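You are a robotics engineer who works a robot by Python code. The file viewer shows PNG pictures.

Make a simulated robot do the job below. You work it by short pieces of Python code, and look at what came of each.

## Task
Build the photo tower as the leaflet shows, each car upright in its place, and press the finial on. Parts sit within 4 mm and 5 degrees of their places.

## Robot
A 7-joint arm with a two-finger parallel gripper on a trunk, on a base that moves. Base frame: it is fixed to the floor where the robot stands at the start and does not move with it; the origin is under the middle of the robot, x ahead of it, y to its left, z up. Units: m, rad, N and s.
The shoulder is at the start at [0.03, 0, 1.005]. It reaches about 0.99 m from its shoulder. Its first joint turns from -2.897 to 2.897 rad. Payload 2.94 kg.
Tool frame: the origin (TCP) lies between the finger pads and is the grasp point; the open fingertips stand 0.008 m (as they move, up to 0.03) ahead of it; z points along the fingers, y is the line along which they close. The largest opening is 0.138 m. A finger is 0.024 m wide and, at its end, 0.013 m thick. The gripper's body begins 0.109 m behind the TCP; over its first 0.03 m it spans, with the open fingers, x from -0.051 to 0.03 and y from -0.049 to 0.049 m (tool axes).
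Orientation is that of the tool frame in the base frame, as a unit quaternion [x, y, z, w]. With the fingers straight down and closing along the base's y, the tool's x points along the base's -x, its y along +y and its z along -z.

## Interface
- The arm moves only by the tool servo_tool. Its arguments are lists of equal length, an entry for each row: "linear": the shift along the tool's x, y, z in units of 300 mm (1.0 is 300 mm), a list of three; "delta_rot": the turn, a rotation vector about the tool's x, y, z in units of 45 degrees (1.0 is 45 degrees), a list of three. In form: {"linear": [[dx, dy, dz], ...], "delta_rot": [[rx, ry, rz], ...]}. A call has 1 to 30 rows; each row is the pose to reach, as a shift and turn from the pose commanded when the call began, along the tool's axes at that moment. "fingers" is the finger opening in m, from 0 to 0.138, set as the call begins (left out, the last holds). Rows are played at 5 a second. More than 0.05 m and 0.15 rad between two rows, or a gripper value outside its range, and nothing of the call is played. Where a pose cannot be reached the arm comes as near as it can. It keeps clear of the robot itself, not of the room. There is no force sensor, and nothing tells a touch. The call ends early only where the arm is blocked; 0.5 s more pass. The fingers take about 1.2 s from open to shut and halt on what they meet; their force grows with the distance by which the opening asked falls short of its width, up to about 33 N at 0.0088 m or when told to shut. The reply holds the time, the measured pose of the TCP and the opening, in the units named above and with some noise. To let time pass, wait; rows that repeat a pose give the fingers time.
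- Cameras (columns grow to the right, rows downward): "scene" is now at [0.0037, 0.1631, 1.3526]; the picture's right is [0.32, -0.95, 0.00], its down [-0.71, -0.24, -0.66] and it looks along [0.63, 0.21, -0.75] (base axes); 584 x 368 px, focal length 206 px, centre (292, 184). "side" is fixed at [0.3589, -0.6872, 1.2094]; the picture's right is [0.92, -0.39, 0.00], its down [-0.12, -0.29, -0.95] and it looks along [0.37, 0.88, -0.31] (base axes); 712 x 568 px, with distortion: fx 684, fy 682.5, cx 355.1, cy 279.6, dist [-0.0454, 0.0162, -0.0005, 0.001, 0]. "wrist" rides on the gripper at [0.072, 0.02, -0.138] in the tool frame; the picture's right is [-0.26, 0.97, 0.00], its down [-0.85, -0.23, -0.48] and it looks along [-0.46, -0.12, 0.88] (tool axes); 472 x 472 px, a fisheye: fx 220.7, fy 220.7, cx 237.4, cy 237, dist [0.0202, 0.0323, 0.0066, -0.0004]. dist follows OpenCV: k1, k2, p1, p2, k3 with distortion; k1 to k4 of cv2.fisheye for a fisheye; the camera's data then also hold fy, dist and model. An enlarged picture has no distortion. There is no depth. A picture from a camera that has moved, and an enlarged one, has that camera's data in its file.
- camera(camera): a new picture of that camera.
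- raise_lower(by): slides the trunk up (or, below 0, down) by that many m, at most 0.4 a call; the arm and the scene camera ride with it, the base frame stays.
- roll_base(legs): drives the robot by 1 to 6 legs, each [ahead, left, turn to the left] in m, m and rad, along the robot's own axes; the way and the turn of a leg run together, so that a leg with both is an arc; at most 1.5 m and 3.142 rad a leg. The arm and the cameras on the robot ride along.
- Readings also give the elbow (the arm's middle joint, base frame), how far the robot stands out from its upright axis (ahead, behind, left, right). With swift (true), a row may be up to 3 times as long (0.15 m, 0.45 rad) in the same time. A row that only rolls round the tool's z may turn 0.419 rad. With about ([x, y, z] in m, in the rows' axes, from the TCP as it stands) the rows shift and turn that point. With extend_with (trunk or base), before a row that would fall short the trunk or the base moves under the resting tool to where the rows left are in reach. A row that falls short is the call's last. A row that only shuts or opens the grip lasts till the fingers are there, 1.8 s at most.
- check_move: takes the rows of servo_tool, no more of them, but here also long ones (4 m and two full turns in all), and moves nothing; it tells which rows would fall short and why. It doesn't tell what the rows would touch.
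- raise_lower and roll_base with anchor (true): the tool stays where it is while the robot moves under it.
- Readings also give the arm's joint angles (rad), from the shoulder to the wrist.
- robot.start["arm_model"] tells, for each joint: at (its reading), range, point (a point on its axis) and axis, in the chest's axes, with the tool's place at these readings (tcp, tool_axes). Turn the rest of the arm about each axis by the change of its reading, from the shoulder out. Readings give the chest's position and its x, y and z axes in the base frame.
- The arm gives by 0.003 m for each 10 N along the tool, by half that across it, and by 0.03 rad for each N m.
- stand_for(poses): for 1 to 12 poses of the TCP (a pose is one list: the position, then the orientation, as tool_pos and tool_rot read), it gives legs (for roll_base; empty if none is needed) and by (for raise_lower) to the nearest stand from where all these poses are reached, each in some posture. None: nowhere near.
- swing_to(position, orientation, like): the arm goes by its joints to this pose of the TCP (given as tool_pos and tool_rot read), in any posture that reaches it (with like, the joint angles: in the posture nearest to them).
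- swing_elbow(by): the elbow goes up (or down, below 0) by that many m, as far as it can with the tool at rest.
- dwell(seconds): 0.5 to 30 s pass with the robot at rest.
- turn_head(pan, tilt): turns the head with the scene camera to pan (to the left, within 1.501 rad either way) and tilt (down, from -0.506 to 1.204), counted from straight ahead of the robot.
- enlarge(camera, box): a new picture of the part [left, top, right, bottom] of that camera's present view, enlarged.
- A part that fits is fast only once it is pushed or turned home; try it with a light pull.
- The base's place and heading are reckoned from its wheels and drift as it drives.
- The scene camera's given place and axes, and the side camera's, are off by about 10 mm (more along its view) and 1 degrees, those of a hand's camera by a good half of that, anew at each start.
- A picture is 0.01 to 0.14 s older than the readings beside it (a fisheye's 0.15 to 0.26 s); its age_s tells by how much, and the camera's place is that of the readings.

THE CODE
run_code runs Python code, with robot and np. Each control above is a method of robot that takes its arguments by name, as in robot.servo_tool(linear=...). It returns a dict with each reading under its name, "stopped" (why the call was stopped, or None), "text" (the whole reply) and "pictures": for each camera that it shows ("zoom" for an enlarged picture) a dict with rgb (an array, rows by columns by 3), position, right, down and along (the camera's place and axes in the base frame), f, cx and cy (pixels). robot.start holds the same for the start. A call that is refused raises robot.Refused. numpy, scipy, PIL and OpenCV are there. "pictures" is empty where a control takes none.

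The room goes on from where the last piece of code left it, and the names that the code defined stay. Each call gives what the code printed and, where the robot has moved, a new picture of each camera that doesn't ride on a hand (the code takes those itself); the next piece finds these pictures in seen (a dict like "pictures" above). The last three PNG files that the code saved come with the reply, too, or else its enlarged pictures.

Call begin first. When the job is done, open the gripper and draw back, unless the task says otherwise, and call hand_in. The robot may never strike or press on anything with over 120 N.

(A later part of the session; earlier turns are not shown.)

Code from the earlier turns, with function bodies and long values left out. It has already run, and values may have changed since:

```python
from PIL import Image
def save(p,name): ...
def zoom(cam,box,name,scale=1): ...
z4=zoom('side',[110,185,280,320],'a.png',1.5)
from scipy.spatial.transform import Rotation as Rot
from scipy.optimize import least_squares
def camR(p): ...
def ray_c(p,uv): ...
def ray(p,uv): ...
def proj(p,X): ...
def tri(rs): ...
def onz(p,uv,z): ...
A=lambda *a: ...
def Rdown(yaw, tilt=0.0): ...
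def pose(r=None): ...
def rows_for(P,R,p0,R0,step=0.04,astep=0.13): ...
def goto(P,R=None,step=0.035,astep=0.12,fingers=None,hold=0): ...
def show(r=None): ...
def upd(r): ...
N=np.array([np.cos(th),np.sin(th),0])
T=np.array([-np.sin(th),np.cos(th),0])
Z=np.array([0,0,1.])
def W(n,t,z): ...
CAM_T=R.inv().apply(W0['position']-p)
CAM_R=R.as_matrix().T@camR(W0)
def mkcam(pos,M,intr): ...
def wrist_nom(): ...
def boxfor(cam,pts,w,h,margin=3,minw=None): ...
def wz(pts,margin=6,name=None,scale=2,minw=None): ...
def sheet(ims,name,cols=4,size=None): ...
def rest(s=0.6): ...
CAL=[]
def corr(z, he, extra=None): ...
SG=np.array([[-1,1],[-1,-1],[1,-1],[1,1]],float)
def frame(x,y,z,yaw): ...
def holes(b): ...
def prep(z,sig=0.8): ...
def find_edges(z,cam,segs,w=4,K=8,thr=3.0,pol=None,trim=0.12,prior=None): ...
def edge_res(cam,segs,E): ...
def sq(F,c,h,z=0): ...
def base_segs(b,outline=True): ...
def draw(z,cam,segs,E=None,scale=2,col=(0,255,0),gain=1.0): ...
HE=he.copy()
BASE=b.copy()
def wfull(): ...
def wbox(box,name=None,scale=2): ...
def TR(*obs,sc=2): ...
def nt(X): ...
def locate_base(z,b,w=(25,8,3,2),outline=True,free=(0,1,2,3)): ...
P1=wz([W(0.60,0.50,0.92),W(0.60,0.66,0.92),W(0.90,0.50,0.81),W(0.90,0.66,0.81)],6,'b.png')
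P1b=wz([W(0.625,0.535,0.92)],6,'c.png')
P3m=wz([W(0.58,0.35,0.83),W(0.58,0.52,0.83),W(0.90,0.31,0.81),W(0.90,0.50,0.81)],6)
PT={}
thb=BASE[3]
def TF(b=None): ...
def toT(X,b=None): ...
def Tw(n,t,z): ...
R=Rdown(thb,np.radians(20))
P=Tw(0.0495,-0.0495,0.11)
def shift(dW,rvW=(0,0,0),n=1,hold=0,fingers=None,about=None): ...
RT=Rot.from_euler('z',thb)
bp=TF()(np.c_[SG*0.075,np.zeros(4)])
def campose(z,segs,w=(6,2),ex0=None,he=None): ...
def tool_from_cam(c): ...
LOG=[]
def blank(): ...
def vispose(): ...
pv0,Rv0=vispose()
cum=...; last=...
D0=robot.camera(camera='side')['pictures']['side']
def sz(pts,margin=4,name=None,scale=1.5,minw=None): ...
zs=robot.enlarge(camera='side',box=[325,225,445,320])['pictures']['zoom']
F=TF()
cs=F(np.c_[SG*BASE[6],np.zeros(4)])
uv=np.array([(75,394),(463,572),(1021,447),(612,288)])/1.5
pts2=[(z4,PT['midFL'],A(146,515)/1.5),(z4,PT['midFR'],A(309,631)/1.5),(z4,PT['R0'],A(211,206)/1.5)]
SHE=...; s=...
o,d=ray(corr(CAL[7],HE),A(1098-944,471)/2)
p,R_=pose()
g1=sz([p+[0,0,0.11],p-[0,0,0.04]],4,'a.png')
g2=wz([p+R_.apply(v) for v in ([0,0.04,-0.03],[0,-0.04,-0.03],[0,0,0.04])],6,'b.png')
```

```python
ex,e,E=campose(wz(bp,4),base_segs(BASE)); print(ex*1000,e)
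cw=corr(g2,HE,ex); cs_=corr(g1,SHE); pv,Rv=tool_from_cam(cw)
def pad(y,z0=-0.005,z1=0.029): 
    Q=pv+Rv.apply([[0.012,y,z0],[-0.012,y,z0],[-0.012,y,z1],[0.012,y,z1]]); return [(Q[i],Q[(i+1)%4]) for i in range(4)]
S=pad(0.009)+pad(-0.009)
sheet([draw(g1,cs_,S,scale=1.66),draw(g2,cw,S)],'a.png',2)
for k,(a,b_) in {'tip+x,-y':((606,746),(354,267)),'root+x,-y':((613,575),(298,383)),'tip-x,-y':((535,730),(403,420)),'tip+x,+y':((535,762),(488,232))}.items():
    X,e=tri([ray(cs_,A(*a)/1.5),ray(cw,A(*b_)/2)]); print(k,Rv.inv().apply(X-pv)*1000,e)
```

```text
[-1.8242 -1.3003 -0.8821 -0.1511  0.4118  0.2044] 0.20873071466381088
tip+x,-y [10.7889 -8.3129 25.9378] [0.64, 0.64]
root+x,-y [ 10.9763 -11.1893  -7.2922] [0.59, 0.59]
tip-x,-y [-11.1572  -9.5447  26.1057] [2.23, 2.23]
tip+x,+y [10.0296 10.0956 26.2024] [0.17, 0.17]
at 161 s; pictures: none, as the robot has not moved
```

View /workdir/runs/start0/a.png

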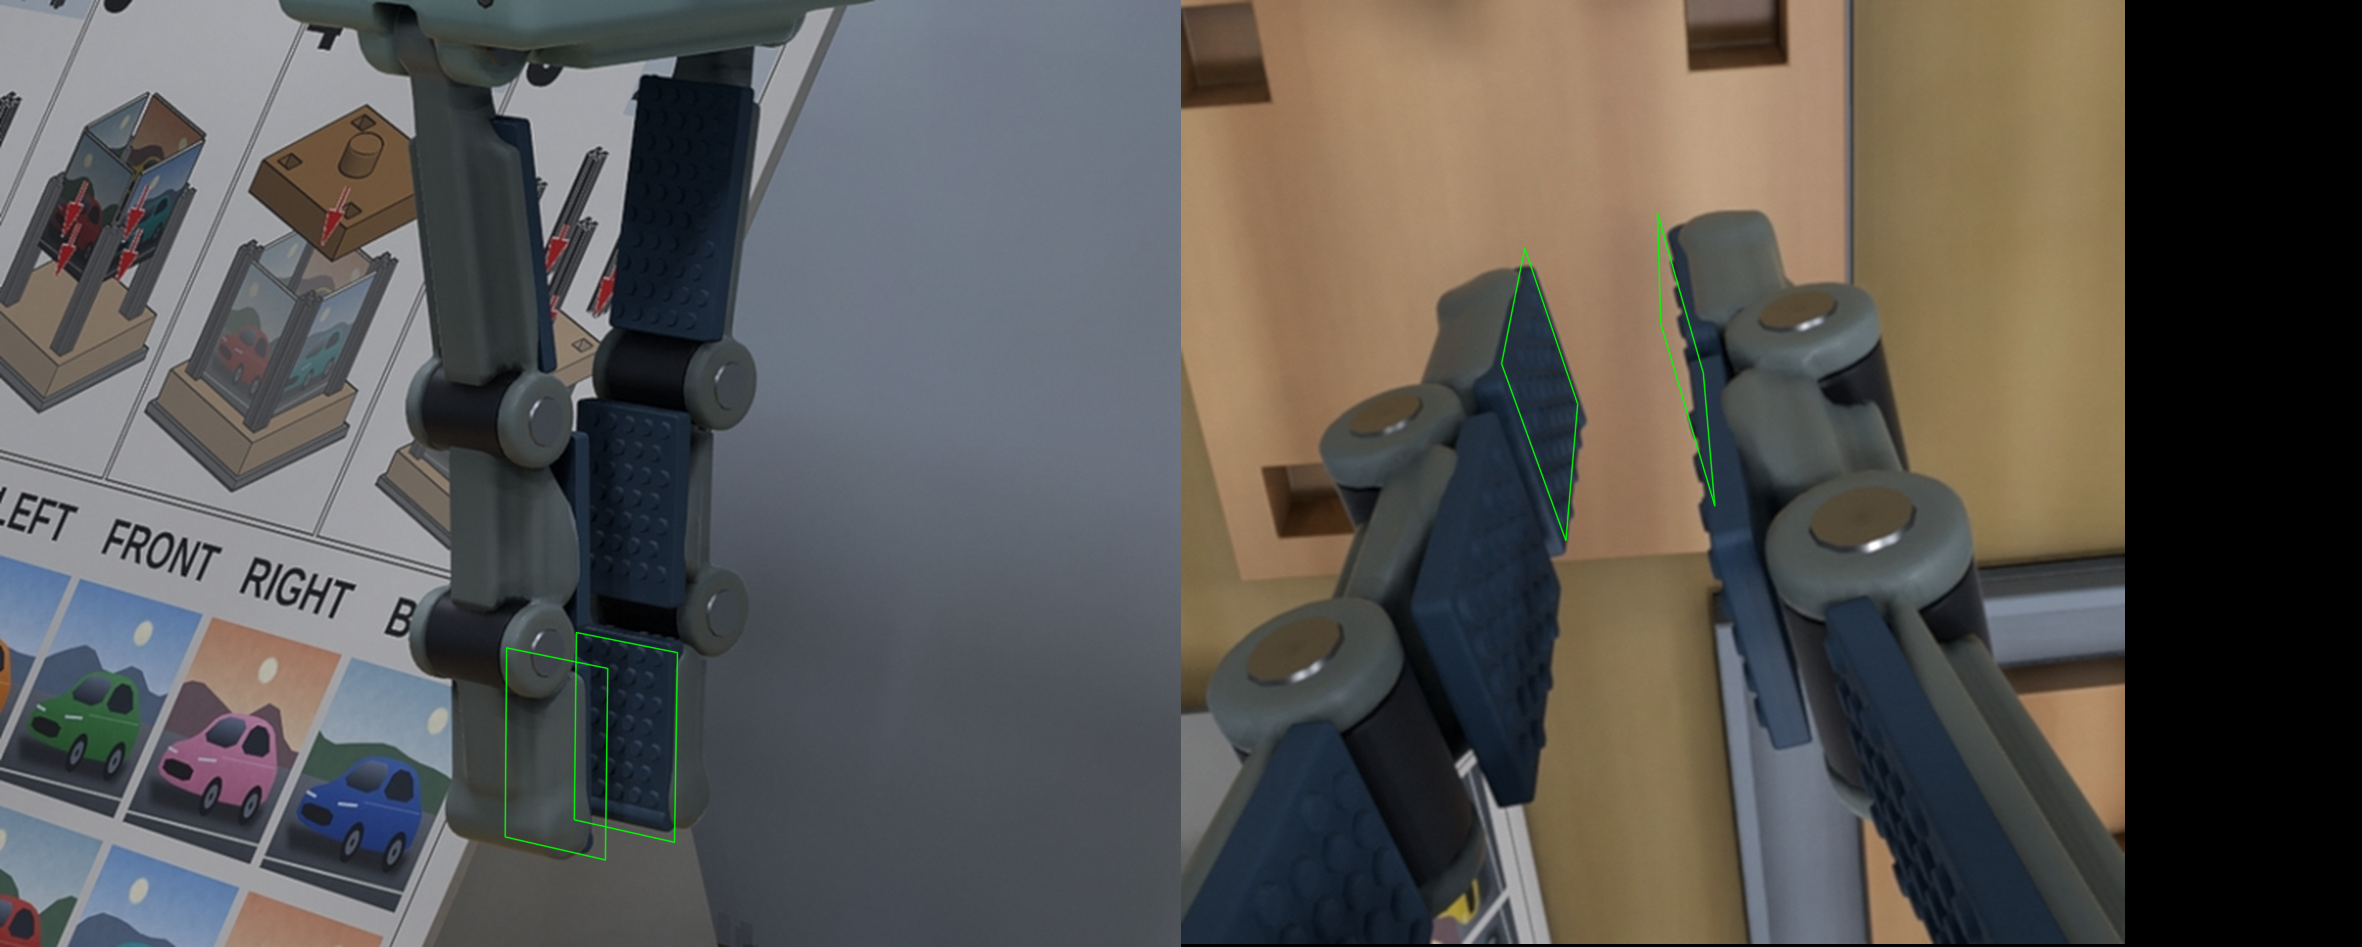

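```python
PH,PR,PL=0.0088,0.0018,0.110
def post_sil(cam,top,Rp,z0,z1,h=None,r=None):
    """outer silhouette lines of a post; Rp columns: e1,e2,up; z0,z1 distances below the top"""
    h=PH if h is None else h; r=PR if r is None else r
    c=Rp.T@(np.array(cam['position'])-top); c2=c[:2]; base=np.arctan2(-c2[1],-c2[0]); best={1:(-9,None),-1:(-9,None)}
    for g in SG:
        q=g*(h-r); v=q-c2; d=np.linalg.norm(v); a=np.arctan2(v[1],v[0])
        for s in (1,-1):
            aa=a+s*np.arcsin(min(0.99,r/d)); rel=s*((aa-base+np.pi)%(2*np.pi)-np.pi)
            if rel>best[s][0]: best[s]=(rel,q+s*r*np.array([-np.sin(aa),np.cos(aa)]))
    out=[]
    for s in (1,-1):
        q=best[s][1]; a=top+Rp@np.r_[q,-z0]; b=top+Rp@np.r_[q,-z1]
        out.append((a,b) if s==1 else (b,a))
    return out
def Rz(a): return Rot.from_euler('z',a).as_matrix()
THT=0.233
POSTS={'R0':W(0.6286,0.5241,0.920),'L0':W(0.6292,0.5943,0.920),'R1':W(0.7084,0.5233,0.920),'L1':W(0.709,0.5935,0.920),'R2':W(0.788,0.5224,0.920),'L2':W(0.7885,0.5926,0.920),'R3':W(0.868,0.5215,0.920),'L3':W(0.8685,0.5917,0.920)}
TILT=np.radians(20)
def tcp_for(G,R,zp=0.012): return np.array(G)-R.apply([0,0,zp])
goto(Tw(-0.10,0.0,0.22),Rdown(THT,TILT),fingers=0.04)
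Rg=Rdown(THT,TILT); G=POSTS['R0']-[0,0,0.017]
goto(tcp_for(G,Rg)+[0,0,0.14],Rg); goto(tcp_for(G,Rg)+[0,0,0.05],Rg); rest(); show()
top=POSTS['R0']
z=wz([top+[0,0,0.01],top-[0,0,0.115]],14); cam=corr(z,HE)
S=post_sil(cam,top,Rz(THT),0.005,0.095)+sq(frame(top[0],top[1],0.821,THT),[0,0],0.0142)+sq(frame(*top,THT),[0,0],0.009)
Image.fromarray(draw(z,cam,S,gain=1.5)).save('a.png')
```

```text
t 169.1 pos [0.4759 0.6594 0.9643] q [-0.116, 0.978, 0.02, 0.172] w 0.0397 J [-0.979, 0.51, -0.065, 2.086, -0.649, 0.421, 1.529] base [0.2011, 0.2458, 0.255] chest z 1.2036
at 169 s; pictures: scene, side, a.png
```

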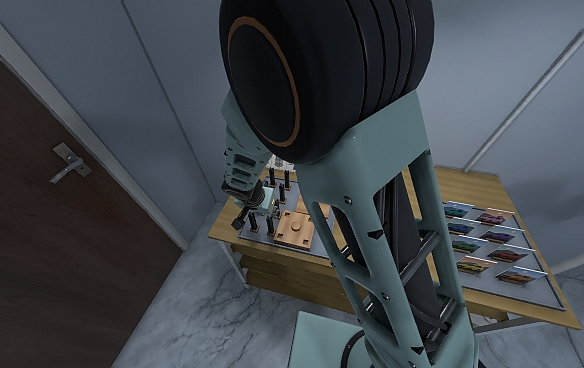

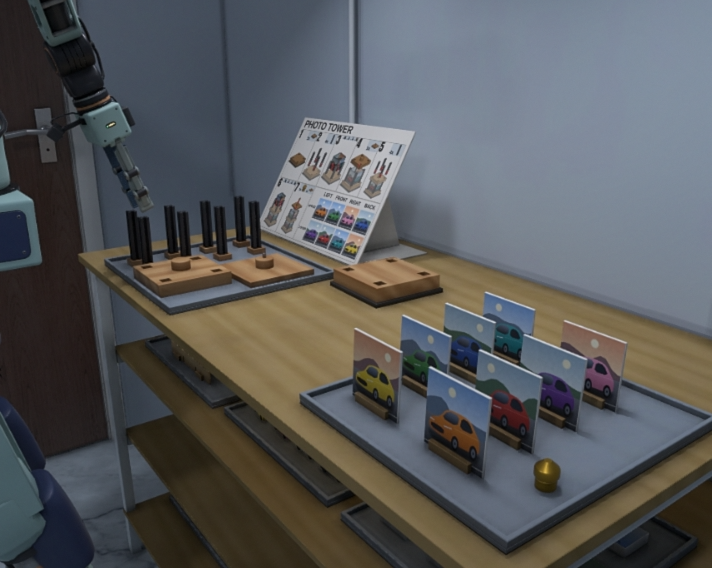

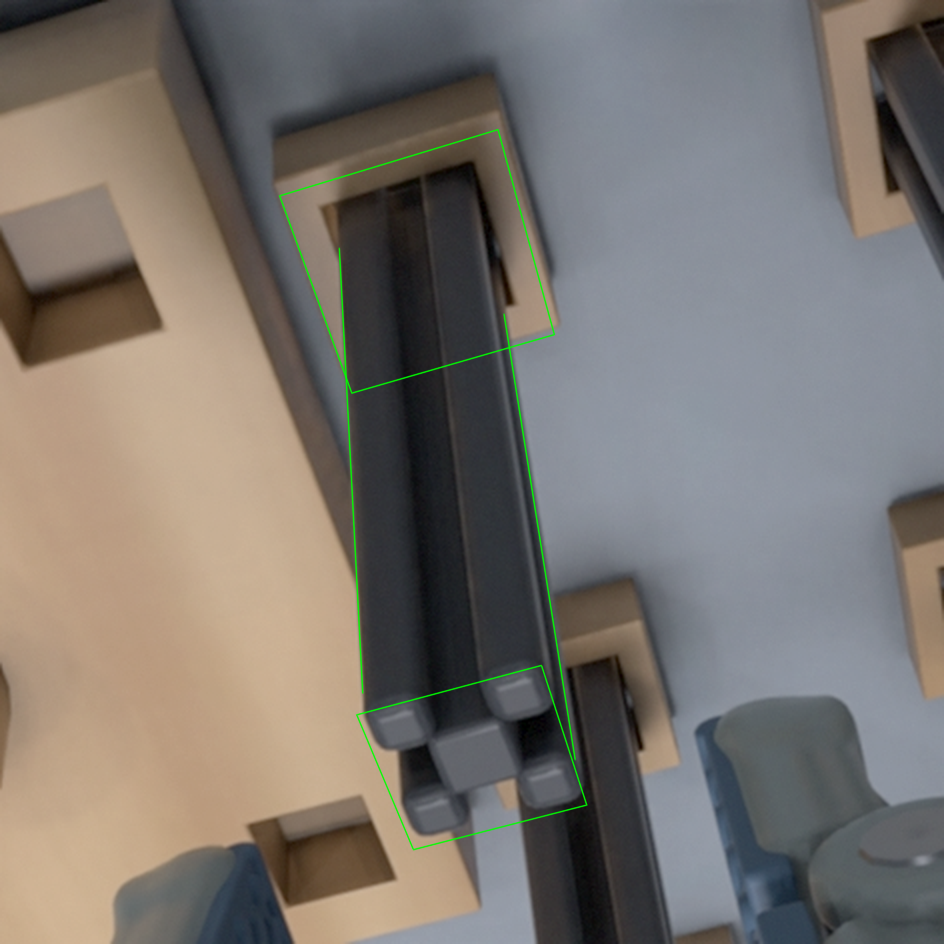

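```python
zA=z
def core_segs(top,Rp,hc=0.0036):
    Q=top+np.c_[SG*hc,np.zeros(4)]@Rp.T; return [(Q[i],Q[(i+1)%4]) for i in range(4)]
def holder_segs(x,y,zh,yaw,ho): return sq(frame(x,y,zh,yaw),[0,0],ho)
x=np.r_[top[:2],0.819,THT,0.0142,0.0088]
pics=[zA,P1b,P3m,P1]
exs=np.zeros((len(pics),3))
def segsP(x,cam): return holder_segs(x[0],x[1],x[2],x[3],x[4])+post_sil(cam,A(x[0],x[1],0.920),Rz(x[3]),0.004,0.095,h=x[5])
for ww in (6,3,2):
    Es=[]
    for i,zz in enumerate(pics):
        cam=corr(zz,HE,np.r_[exs[i],0,0,0]); Es.append(find_edges(zz,cam,segsP(x,cam),w=ww if i<2 else min(ww,3),K=12,thr=4))
    def res(v):
        o=[]
        for i,zz in enumerate(pics):
            cam=corr(zz,HE,np.r_[v[6+3*i:9+3*i],0,0,0]); o.append(edge_res(cam,segsP(v,cam),Es[i])/0.4)
        return np.r_[np.concatenate(o),v[6:]/0.0002]
    s=least_squares(res,np.r_[x,exs.ravel()],x_scale=0.001,loss='cauchy'); x=s.x[:6]; exs=s.x[6:].reshape(-1,3); print(nt(x[:3]),x[3:],exs.ravel()*1000)
ims=[]
for i in (0,1):
    cam=corr(pics[i],HE,np.r_[exs[i],0,0,0]); ims.append(draw(pics[i],cam,segsP(x,cam)+core_segs(A(x[0],x[1],0.92),Rz(x[3])),Es[i],gain=1.5))
sheet(ims,'a.png',2)
```

```text
[0.6287 0.5243 0.8173] [0.2431 0.0149 0.0088] [ 0.0078  0.0302 -0.0422 -0.0735 -0.7349  3.1161 -1.3101 -0.0168 -0.0232  0.1299  0.7098  0.0646]
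[0.6288 0.5243 0.8172] [0.2417 0.015  0.0088] [ 0.0018  0.0419 -0.0606 -0.0598 -0.6184  2.953  -1.2703 -0.0115 -0.0197  0.1251  0.7455  0.0843]
[0.6287 0.5243 0.8173] [0.2415 0.015  0.0088] [-0.0064  0.0473 -0.0707 -0.057  -0.5183  2.7044 -1.3456 -0.0093 -0.0238  0.145   0.67    0.1044]
at 169 s; pictures: a.png
```

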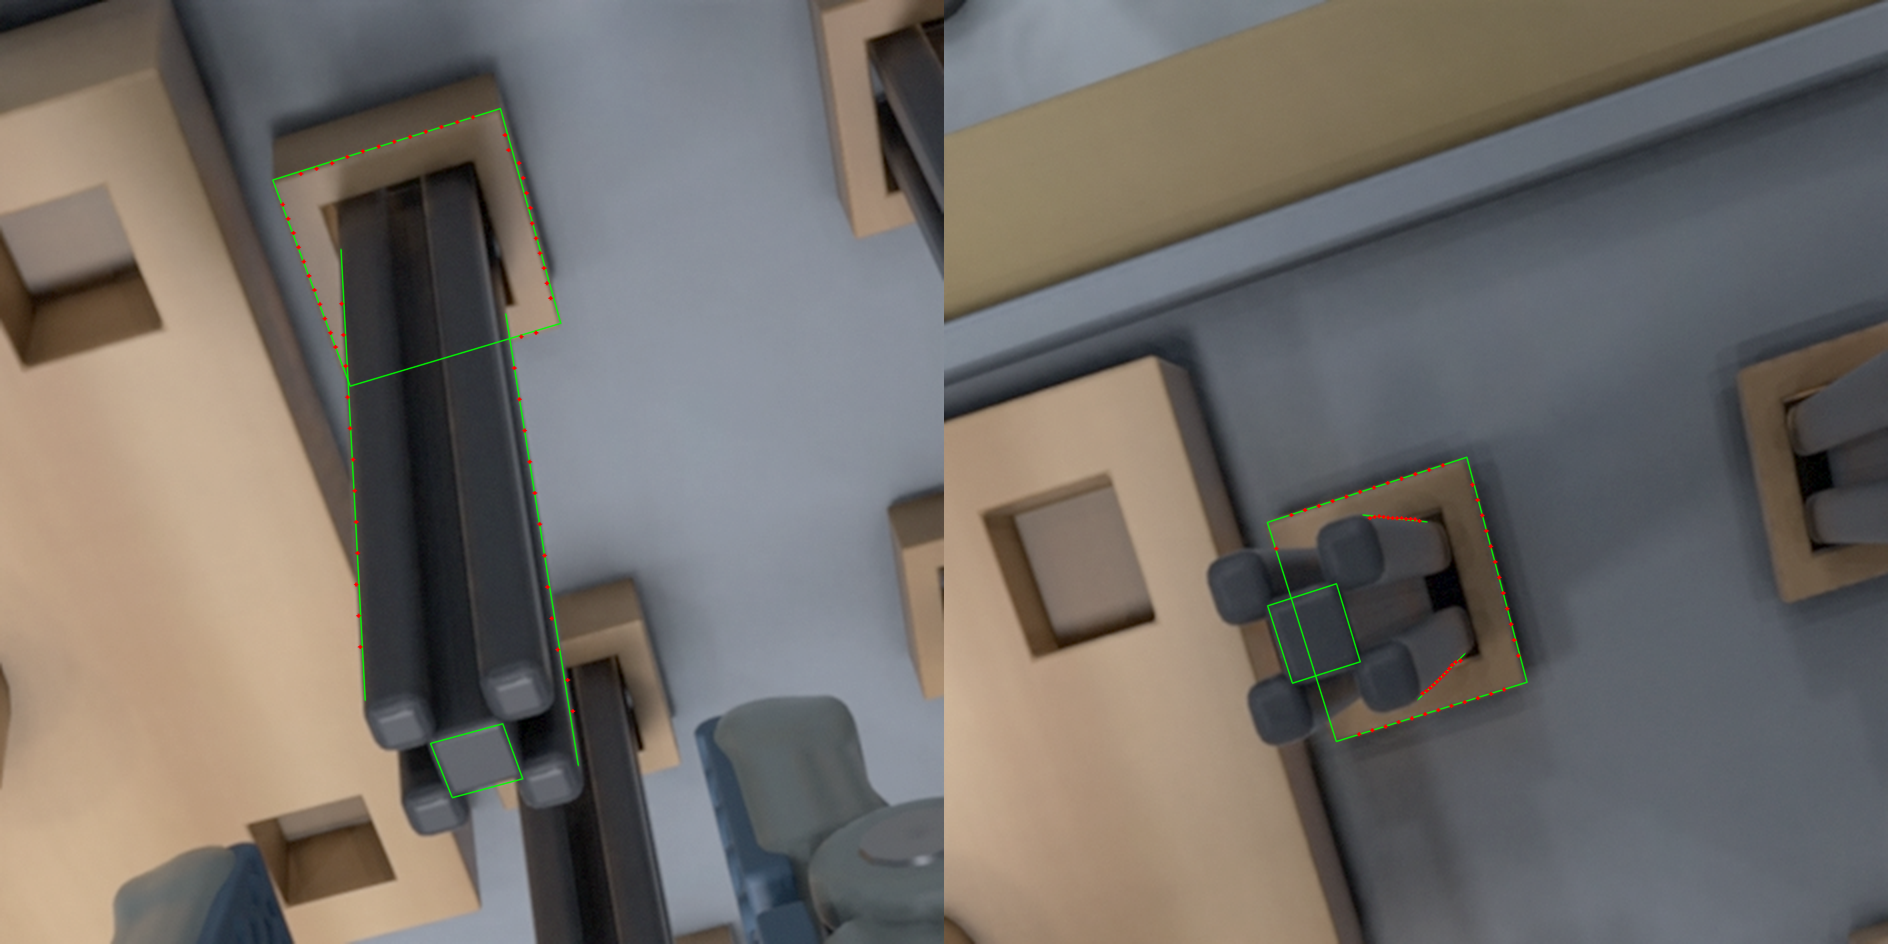

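```python
THT=0.240; PH=0.0089; PR=0.002
def toolpose(z): return tool_from_cam(corr(z,HE))
def locate_post(top,w=(10,4,2),z0=0.004):
    z=wz([top+[0,0,0.01],top-[0,0,0.115]],14); cam=corr(z,HE); x=top[:2].copy()
    f=lambda x: holder_segs(x[0],x[1],0.818,THT,0.0149)+post_sil(cam,A(x[0],x[1],0.920),Rz(THT),z0,0.095)
    for ww in w:
        E=find_edges(z,cam,f(x),w=ww,K=12,thr=4)
        s=least_squares(lambda v: edge_res(cam,f(v),E),x,x_scale=0.001,loss='cauchy',f_scale=max(0.4,ww/6)); x=s.x
    t=A(x[0],x[1],0.920)
    return t,z,draw(z,cam,f(x)+core_segs(t,Rz(THT)),E,gain=1.5),np.median(np.abs(s.fun))
def rot_err(Rwant,Rnow,dead=0.005):
    rv=(Rwant*Rnow.inv()).as_rotvec(); return rv if np.abs(rv).max()>dead else np.zeros(3)
def approach_post(name,Rg):
    top=POSTS[name]
    t,z,im,e=locate_post(top); p,R=toolpose(z); want=tcp_for(t-[0,0,0.017],Rg)
    print('seen',nt(t),e,'to go',nt(want-p)*1000)
    d=want-p
    shift(A(d[0],d[1],0),rot_err(Rg,R)); shift(A(0,0,d[2]),n=5); rest(0.5)
    for i in range(4):
        t,z,im,e=locate_post(t,w=(6,3,2),z0=0.035); p,R=toolpose(z); d=tcp_for(t-[0,0,0.017],Rg)-p
        print('err',np.round([d@N*1000,d@T*1000,d[2]*1000],2),np.round((Rg*R.inv()).as_rotvec()*1000,1),round(e,2))
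        if abs(d@T)<0.0006 and abs(d@N)<0.001 and abs(d[2])<0.0015: break
        shift(d); rest(0.5)
    return t,z,im
Rg=Rdown(THT,TILT)
t,z,im=approach_post('R0',Rg); Image.fromarray(im).save('a.png')
sz([t+[0,0,0.05],t-[0,0,0.12]],4,'b.png');
```

```text
seen [0.6283 0.5243 0.92  ] 0.36667167822569624 to go [  5.2  -0.6 -50.3]
err [ 0.53  0.7  -1.62] [-2.3  1.3 -2.1] 0.33
err [-0.54  0.38  0.39] [-2.1  2.1 -1.5] 0.32
at 173 s; pictures: scene, side, a.png, b.png
```

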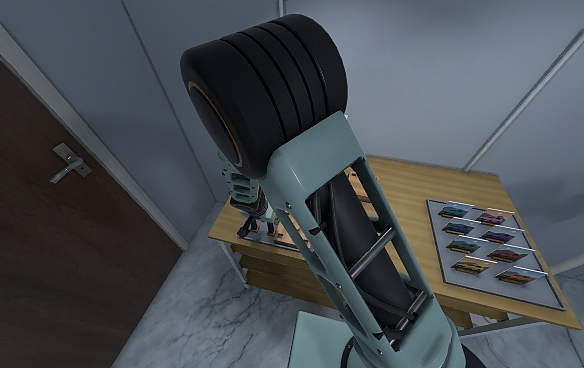

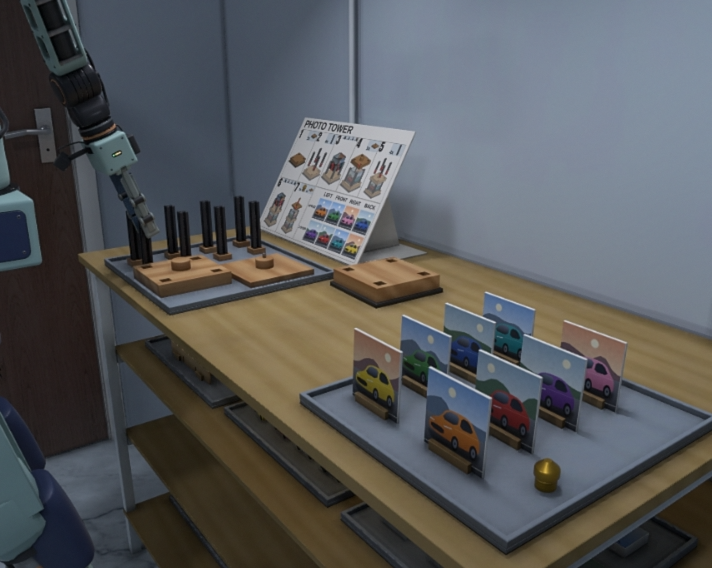

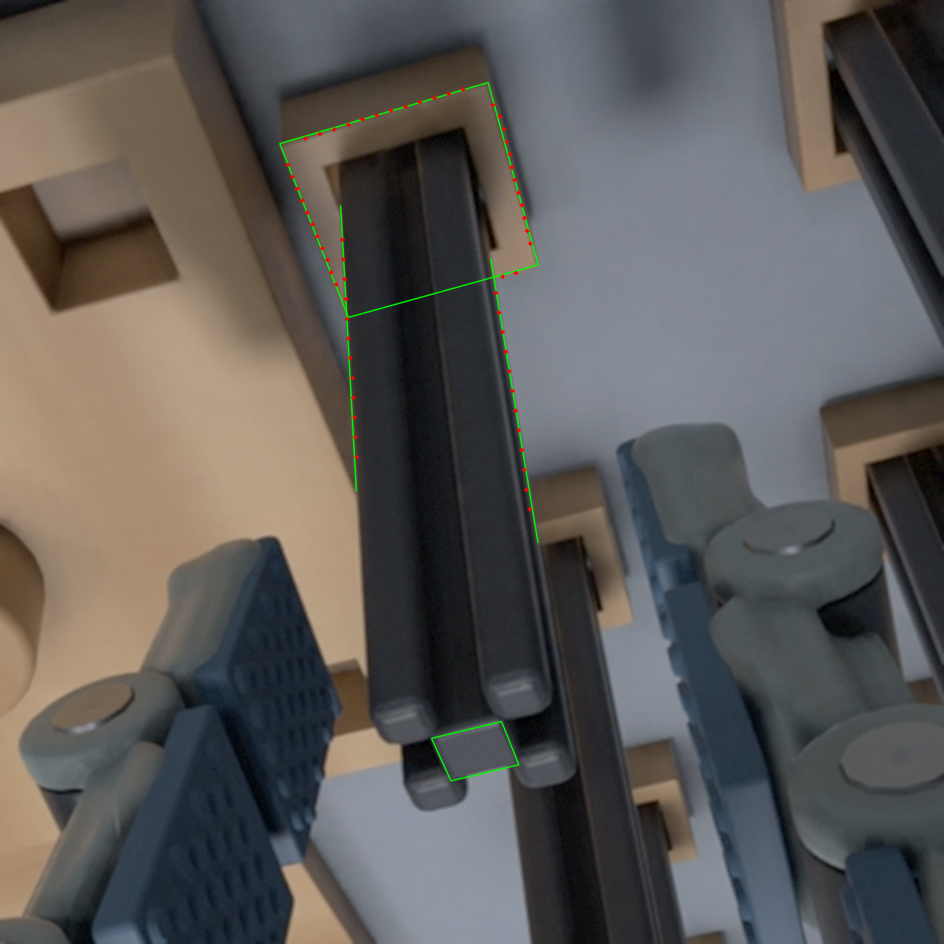

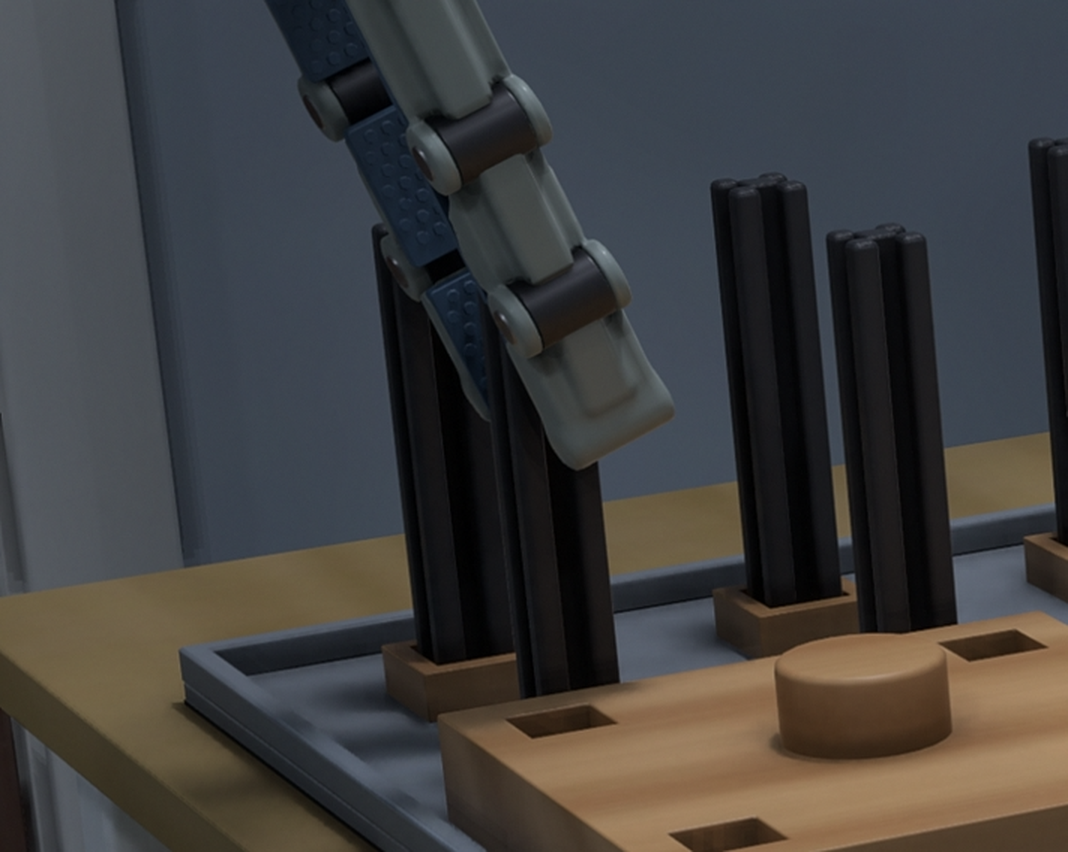

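```python
def grip(w,n=1):
    r=upd(robot.servo_tool(linear=[[0,0,0]]*n,delta_rot=[[0,0,0]]*n,fingers=w)); return r
p0,R0=toolpose(z); INH=(R0.inv().apply(t-p0),R0.as_matrix().T@Rz(THT))   # post top and axes in the tool frame
grip(0.0); rest(0.5); show()
t2,z2,im2,e=locate_post(t,w=(6,3,2),z0=0.04); print(e)
shift(A(0,0,0.02),n=6); shift(A(0,0,0.03),n=3); rest(0.5); show()
def held_post(z,inh,ex=None):
    cam=corr(z,HE,ex); p,R=tool_from_cam(cam); return cam,p+R.apply(inh[0]),R.as_matrix()@inh[1]
def post_pts(inh):
    p,R=pose(); top=p+R.apply(inh[0]); up=R.apply(inh[1][:,2]); return top,top-PL*up
a,b_=post_pts(INH); z3=wz([a,b_],20); cam,top,Rp=held_post(z3,INH)
def bottom_segs(top,Rp,h=0.009,L=None):
    L=PL if L is None else L
    Q=top+np.c_[SG*h,np.full(4,-L)]@Rp.T; return [(Q[i],Q[(i+1)%4]) for i in range(4)]
sheet([im2,draw(z3,cam,post_sil(cam,top,Rp,0.04,0.108)+core_segs(top,Rp)+bottom_segs(top,Rp),gain=1.5)],'a.png',2)
```

```text
t 173.9 pos [0.482  0.6591 0.9139] q [-0.12, 0.977, 0.021, 0.175] w 0.0182 J [-1.058, 0.641, -0.168, 2.08, -0.723, 0.283, 1.63] base [0.2011, 0.2458, 0.255] chest z 1.2036
0.3855522934896183
t 177.0 pos [0.4812 0.66   0.9642] q [-0.12, 0.977, 0.021, 0.175] w 0.0182 J [-0.981, 0.511, -0.082, 2.084, -0.653, 0.407, 1.515] base [0.2011, 0.2458, 0.255] chest z 1.2036
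at 177 s; pictures: scene, side, a.png
```

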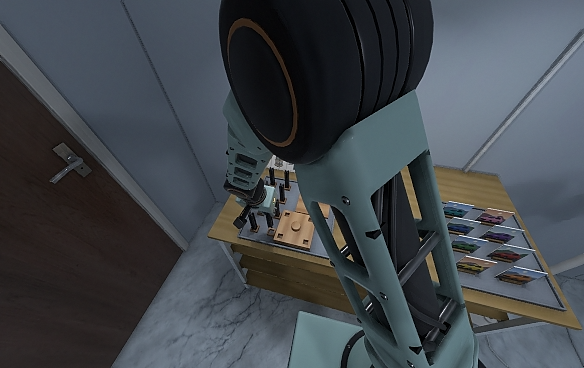

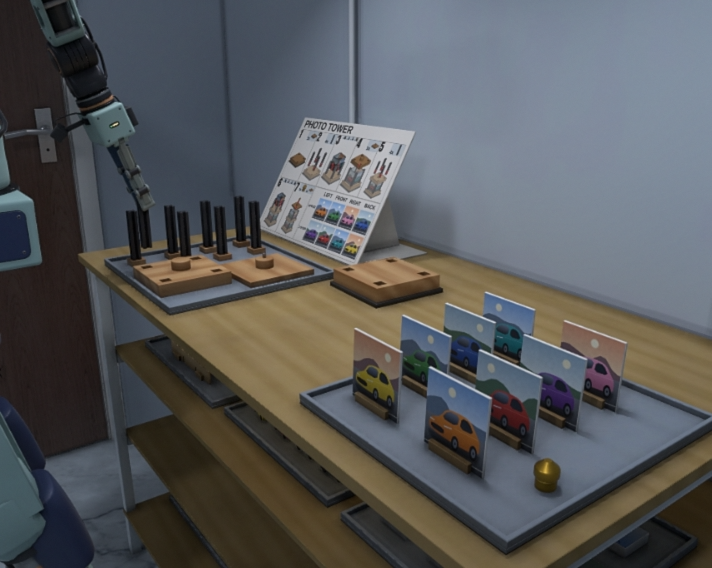

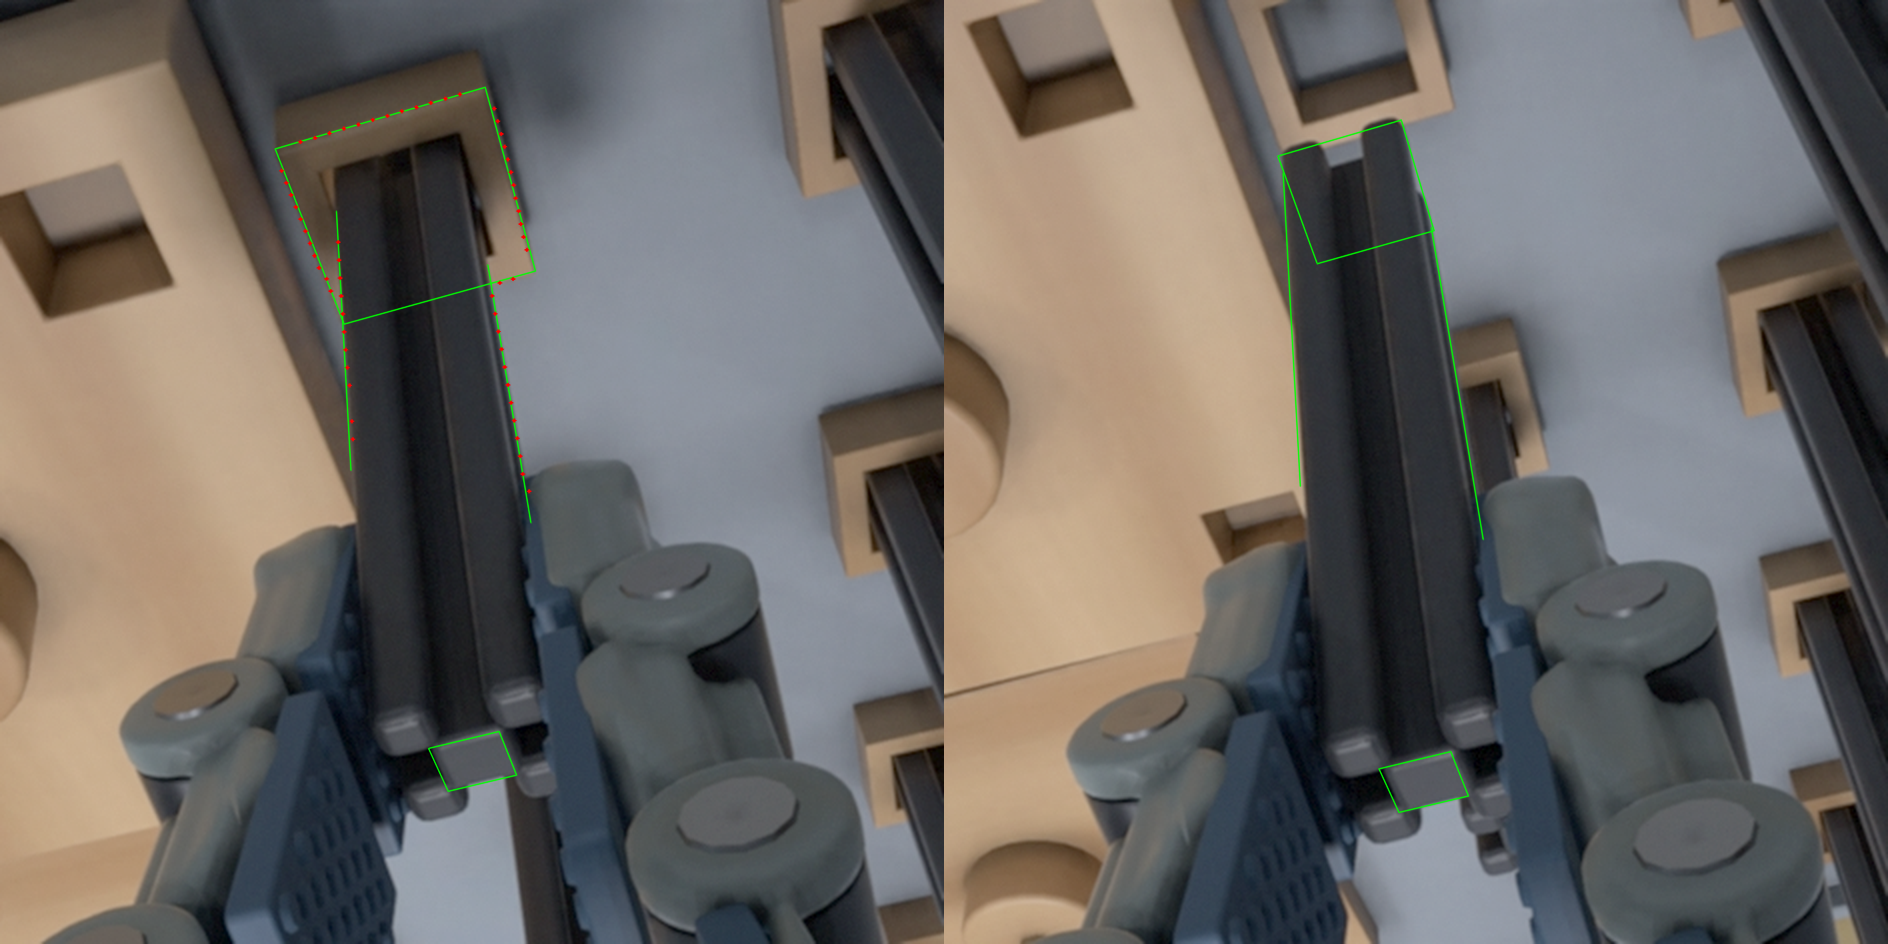

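```python
print('leaflet corner',nt(TR((CAL[1],(859-472,345)),(CAL[3],(838-472,553-472)),sc=1)[0]))
RT=Rot.from_euler('z',BASE[3])
def tool_for(inh,top,Rp):
    R=Rot.from_matrix(Rp@inh[1].T); return np.array(top)-R.apply(inh[0]),R
PL=0.113
HOLE={'FL':(-1,1),'FR':(-1,-1),'BR':(1,-1),'BL':(1,1)}
def holeW(k,z=0,b=None): 
    b=BASE if b is None else b; return TF(b)([HOLE[k][0]*b[4],HOLE[k][1]*b[4],z])[0]
p,R=pose(); goto(p+[0,0,0.06])
Pw,Rw=tool_for(INH,holeW('BL',PL+0.015),Rz(BASE[3]))
goto(W(0.78,0.25,1.03),Rw); goto(Pw+[0,0,0.05],Rw); goto(Pw,Rw,step=0.015); rest(0.5); show()
def look(inh,k,b=None,lvl=0):
    a,b_=post_pts(inh); bp=TF(b)(np.c_[SG*0.07,np.zeros(4)])
    zA=wz(bp,3); zB=wz([a,b_,holeW(k,0,b)],14); zS=sz([a+[0,0,0.0],b_]+list(bp),3)
    return zA,zB,zS
zA,zB,zS=look(INH,'BL')
ex,e,E=campose(zA,base_segs(BASE)); print(ex*1000,e)
cam,top,Rp=held_post(zB,INH,ex); cS=corr(zS,SHE)
sheet([draw(zA,corr(zA,HE,ex),base_segs(BASE),E),draw(zB,cam,post_sil(cam,top,Rp,0.04,0.108)+core_segs(top,Rp)+bottom_segs(top,Rp)+base_segs(BASE),gain=1.5)],'a.png',2)
Image.fromarray(draw(zS,cS,post_sil(cS,top,Rp,0.04,0.108)+bottom_segs(top,Rp)+base_segs(BASE),gain=1.5)).save('b.png')
```

```text
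leaflet corner [0.9801 0.3091 0.802 ]
t 183.5 pos [0.9142 0.4592 0.96  ] q [-0.099, 0.98, 0.02, 0.174] w 0.0182 J [0.042, 0.963, 0.157, 1.208, -0.262, 0.639, 0.269] base [0.2011, 0.2458, 0.255] chest z 1.2024
[-0.1462  0.6389  1.6772  1.0492 -0.3512  1.1296] 0.11488608777655784
at 184 s; pictures: scene, side, a.png, b.png
```

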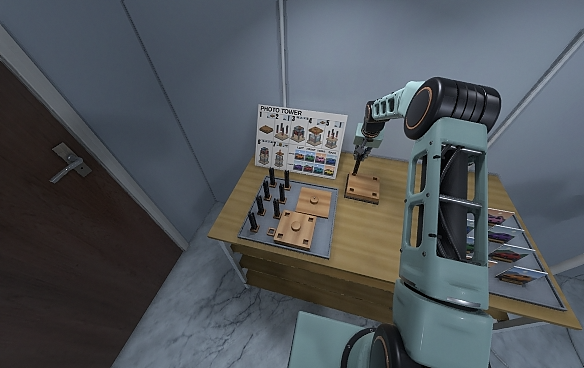

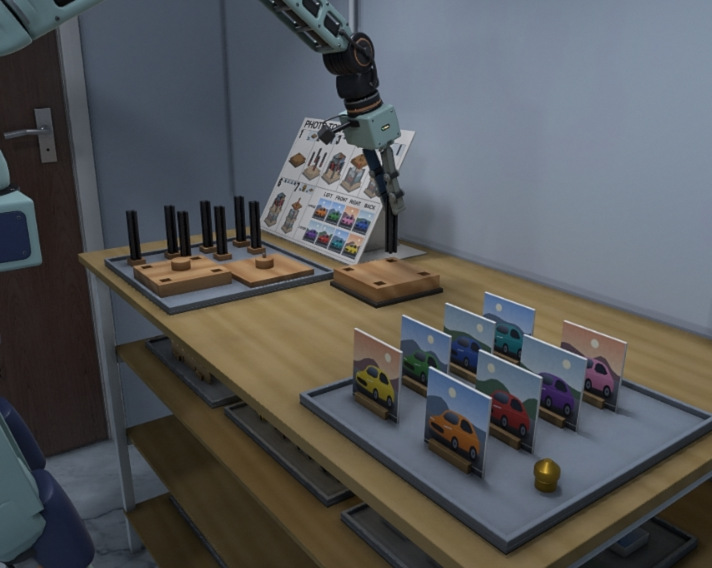

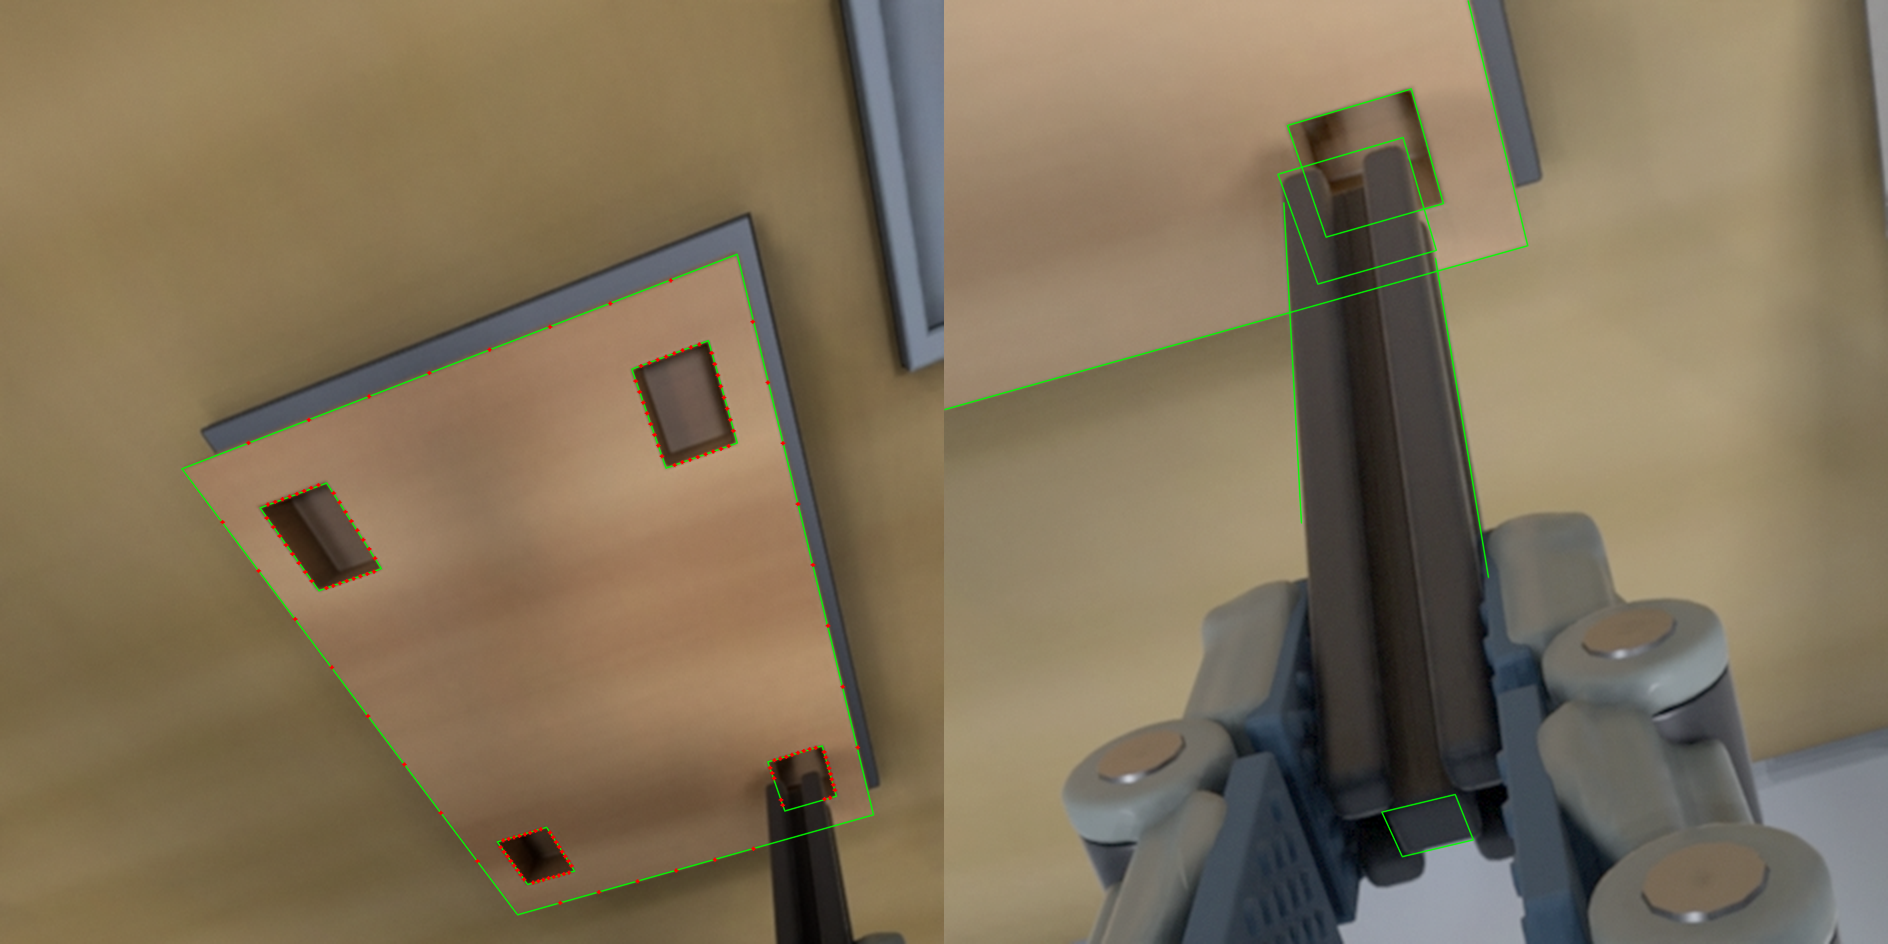

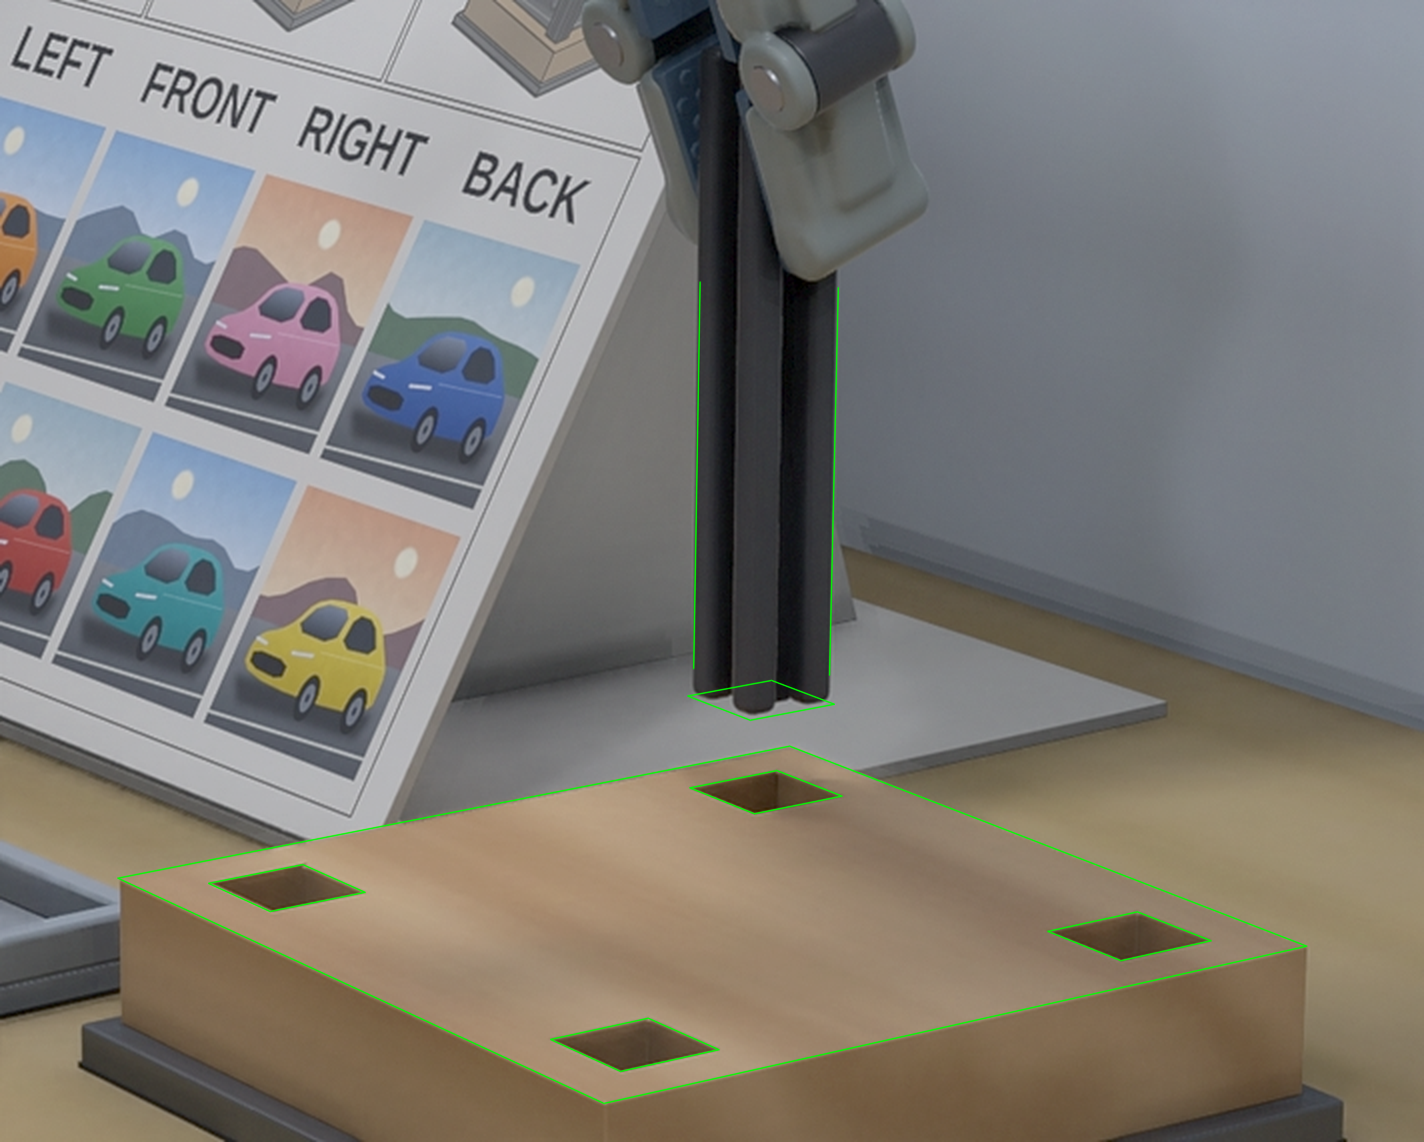

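```python
PL=0.112
def ref_segs(): return base_segs(REF)
REF=BASE.copy()
def fit_post(views,top,Rp,w=(5,2.5),z0=0.045,z1=None,prior=True):
    """views: list of (picture, camera). returns top,Rp refined (axis only)"""
    z1=PL-0.004 if z1 is None else z1
    x=np.zeros(4); bot=top-PL*Rp[:,2]
    def get(x):
        R2=Rot.from_rotvec(Rp@[x[2],x[3],0]).as_matrix()@Rp; b=bot+Rp@[x[0],x[1],0]; return b+PL*R2[:,2],R2
    for ww in w:
        t,R2=get(x); Es=[find_edges(z,c,post_sil(c,t,R2,z0,z1),w=ww,K=20,thr=4,trim=0.03) for z,c in views]
        def res(v):
            t,R2=get(v); return np.concatenate([edge_res(c,post_sil(c,t,R2,z0,z1),E)/0.4 for (z,c),E in zip(views,Es)]+[v/np.array([0.003,0.003,0.02,0.02])])
        s=least_squares(res,x,x_scale=0.001,loss='soft_l1'); x=s.x
    t,R2=get(x); return t,R2,Es,np.median(np.abs(s.fun))*0.4
def side_ex(zS,segs,w=(3,2)):
    ex=np.zeros(6)
    for ww in w:
        E=find_edges(zS,corr(zS,SHE,ex),segs,w=ww,K=10)
        s=least_squares(lambda x: np.r_[edge_res(corr(zS,SHE,np.r_[0,0,0,x,0]),segs,E)/0.3,x/0.002],ex[3:5],x_scale=0.001,loss='soft_l1'); ex[3:5]=s.x
    return ex
def measure_post(inh,k,z1=None,pic='a.png'):
    zA,zB,zS=look(inh,k,REF)
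    ex,e,E=campose(zA,ref_segs()); cam,top,Rp=held_post(zB,inh,ex); sx=side_ex(zS,ref_segs()); cS=corr(zS,SHE,sx)
    t,R2,Es,e2=fit_post([(zB,cam),(zS,cS)],top,Rp,z1=z1)
    p,R=tool_from_cam(cam); inh2=(R.inv().apply(t-p),R.as_matrix().T@R2)
    bot=t-PL*R2[:,2]; err=toT(bot,REF)-toT(holeW(k,0,REF),REF); rv=Rot.from_matrix(Rz(REF[3]).T@R2).as_rotvec()
    print(' bottom mm',np.round(err*1000,2),'rot mrad',np.round(rv*1000,1),'fit',round(e,2),round(e2,2),'in-hand shift',np.round((inh2[0]-inh[0])*1000,2),np.round(Rot.from_matrix(inh2[1]@inh[1].T).as_rotvec()*1000,1))
    if pic:
        sheet([draw(zB,cam,post_sil(cam,t,R2,0.045,0.108)+core_segs(t,R2)+bottom_segs(t,R2)+ref_segs(),Es[0],gain=1.5),draw(zS,cS,post_sil(cS,t,R2,0.045,0.108)+bottom_segs(t,R2)+ref_segs(),Es[1],gain=1.5,scale=1.66)],pic,2)
    return inh2,err,rv,bot
def fix(err,rv,zgoal,bot,rot=True,b=None):
    Rb=Rot.from_euler('z',(REF if b is None else b)[3]); d=Rb.apply(A(0,0,zgoal)-err); r=-Rb.apply(rv) if rot else np.zeros(3)
    p,_=pose(); d2=d-np.cross(r,bot-p)
    return shift(d2,r,n=max(1,int(np.linalg.norm(d2)/0.004)))
INH,err,rv,bot=measure_post(INH,'BL')
fix(err,rv,0.003,bot,rot=np.abs(rv).max()>0.006); rest(0.5)
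INH,err,rv,bot=measure_post(INH,'BL')
```

```text
bottom mm [-2.72 -1.75 18.3 ] rot mrad [-4.8  2.7  2.8] fit 0.11 0.13 in-hand shift [ 0.3   0.73 -0.1 ] [ 7.2 -1.2 -2.6]
 bottom mm [0.07 0.06 1.67] rot mrad [-5.1  3.1  2.7] fit 0.1 0.13 in-hand shift [-0.04  0.01  0.02] [-0.2  0.9  0.1]
at 185 s; pictures: scene, side
```

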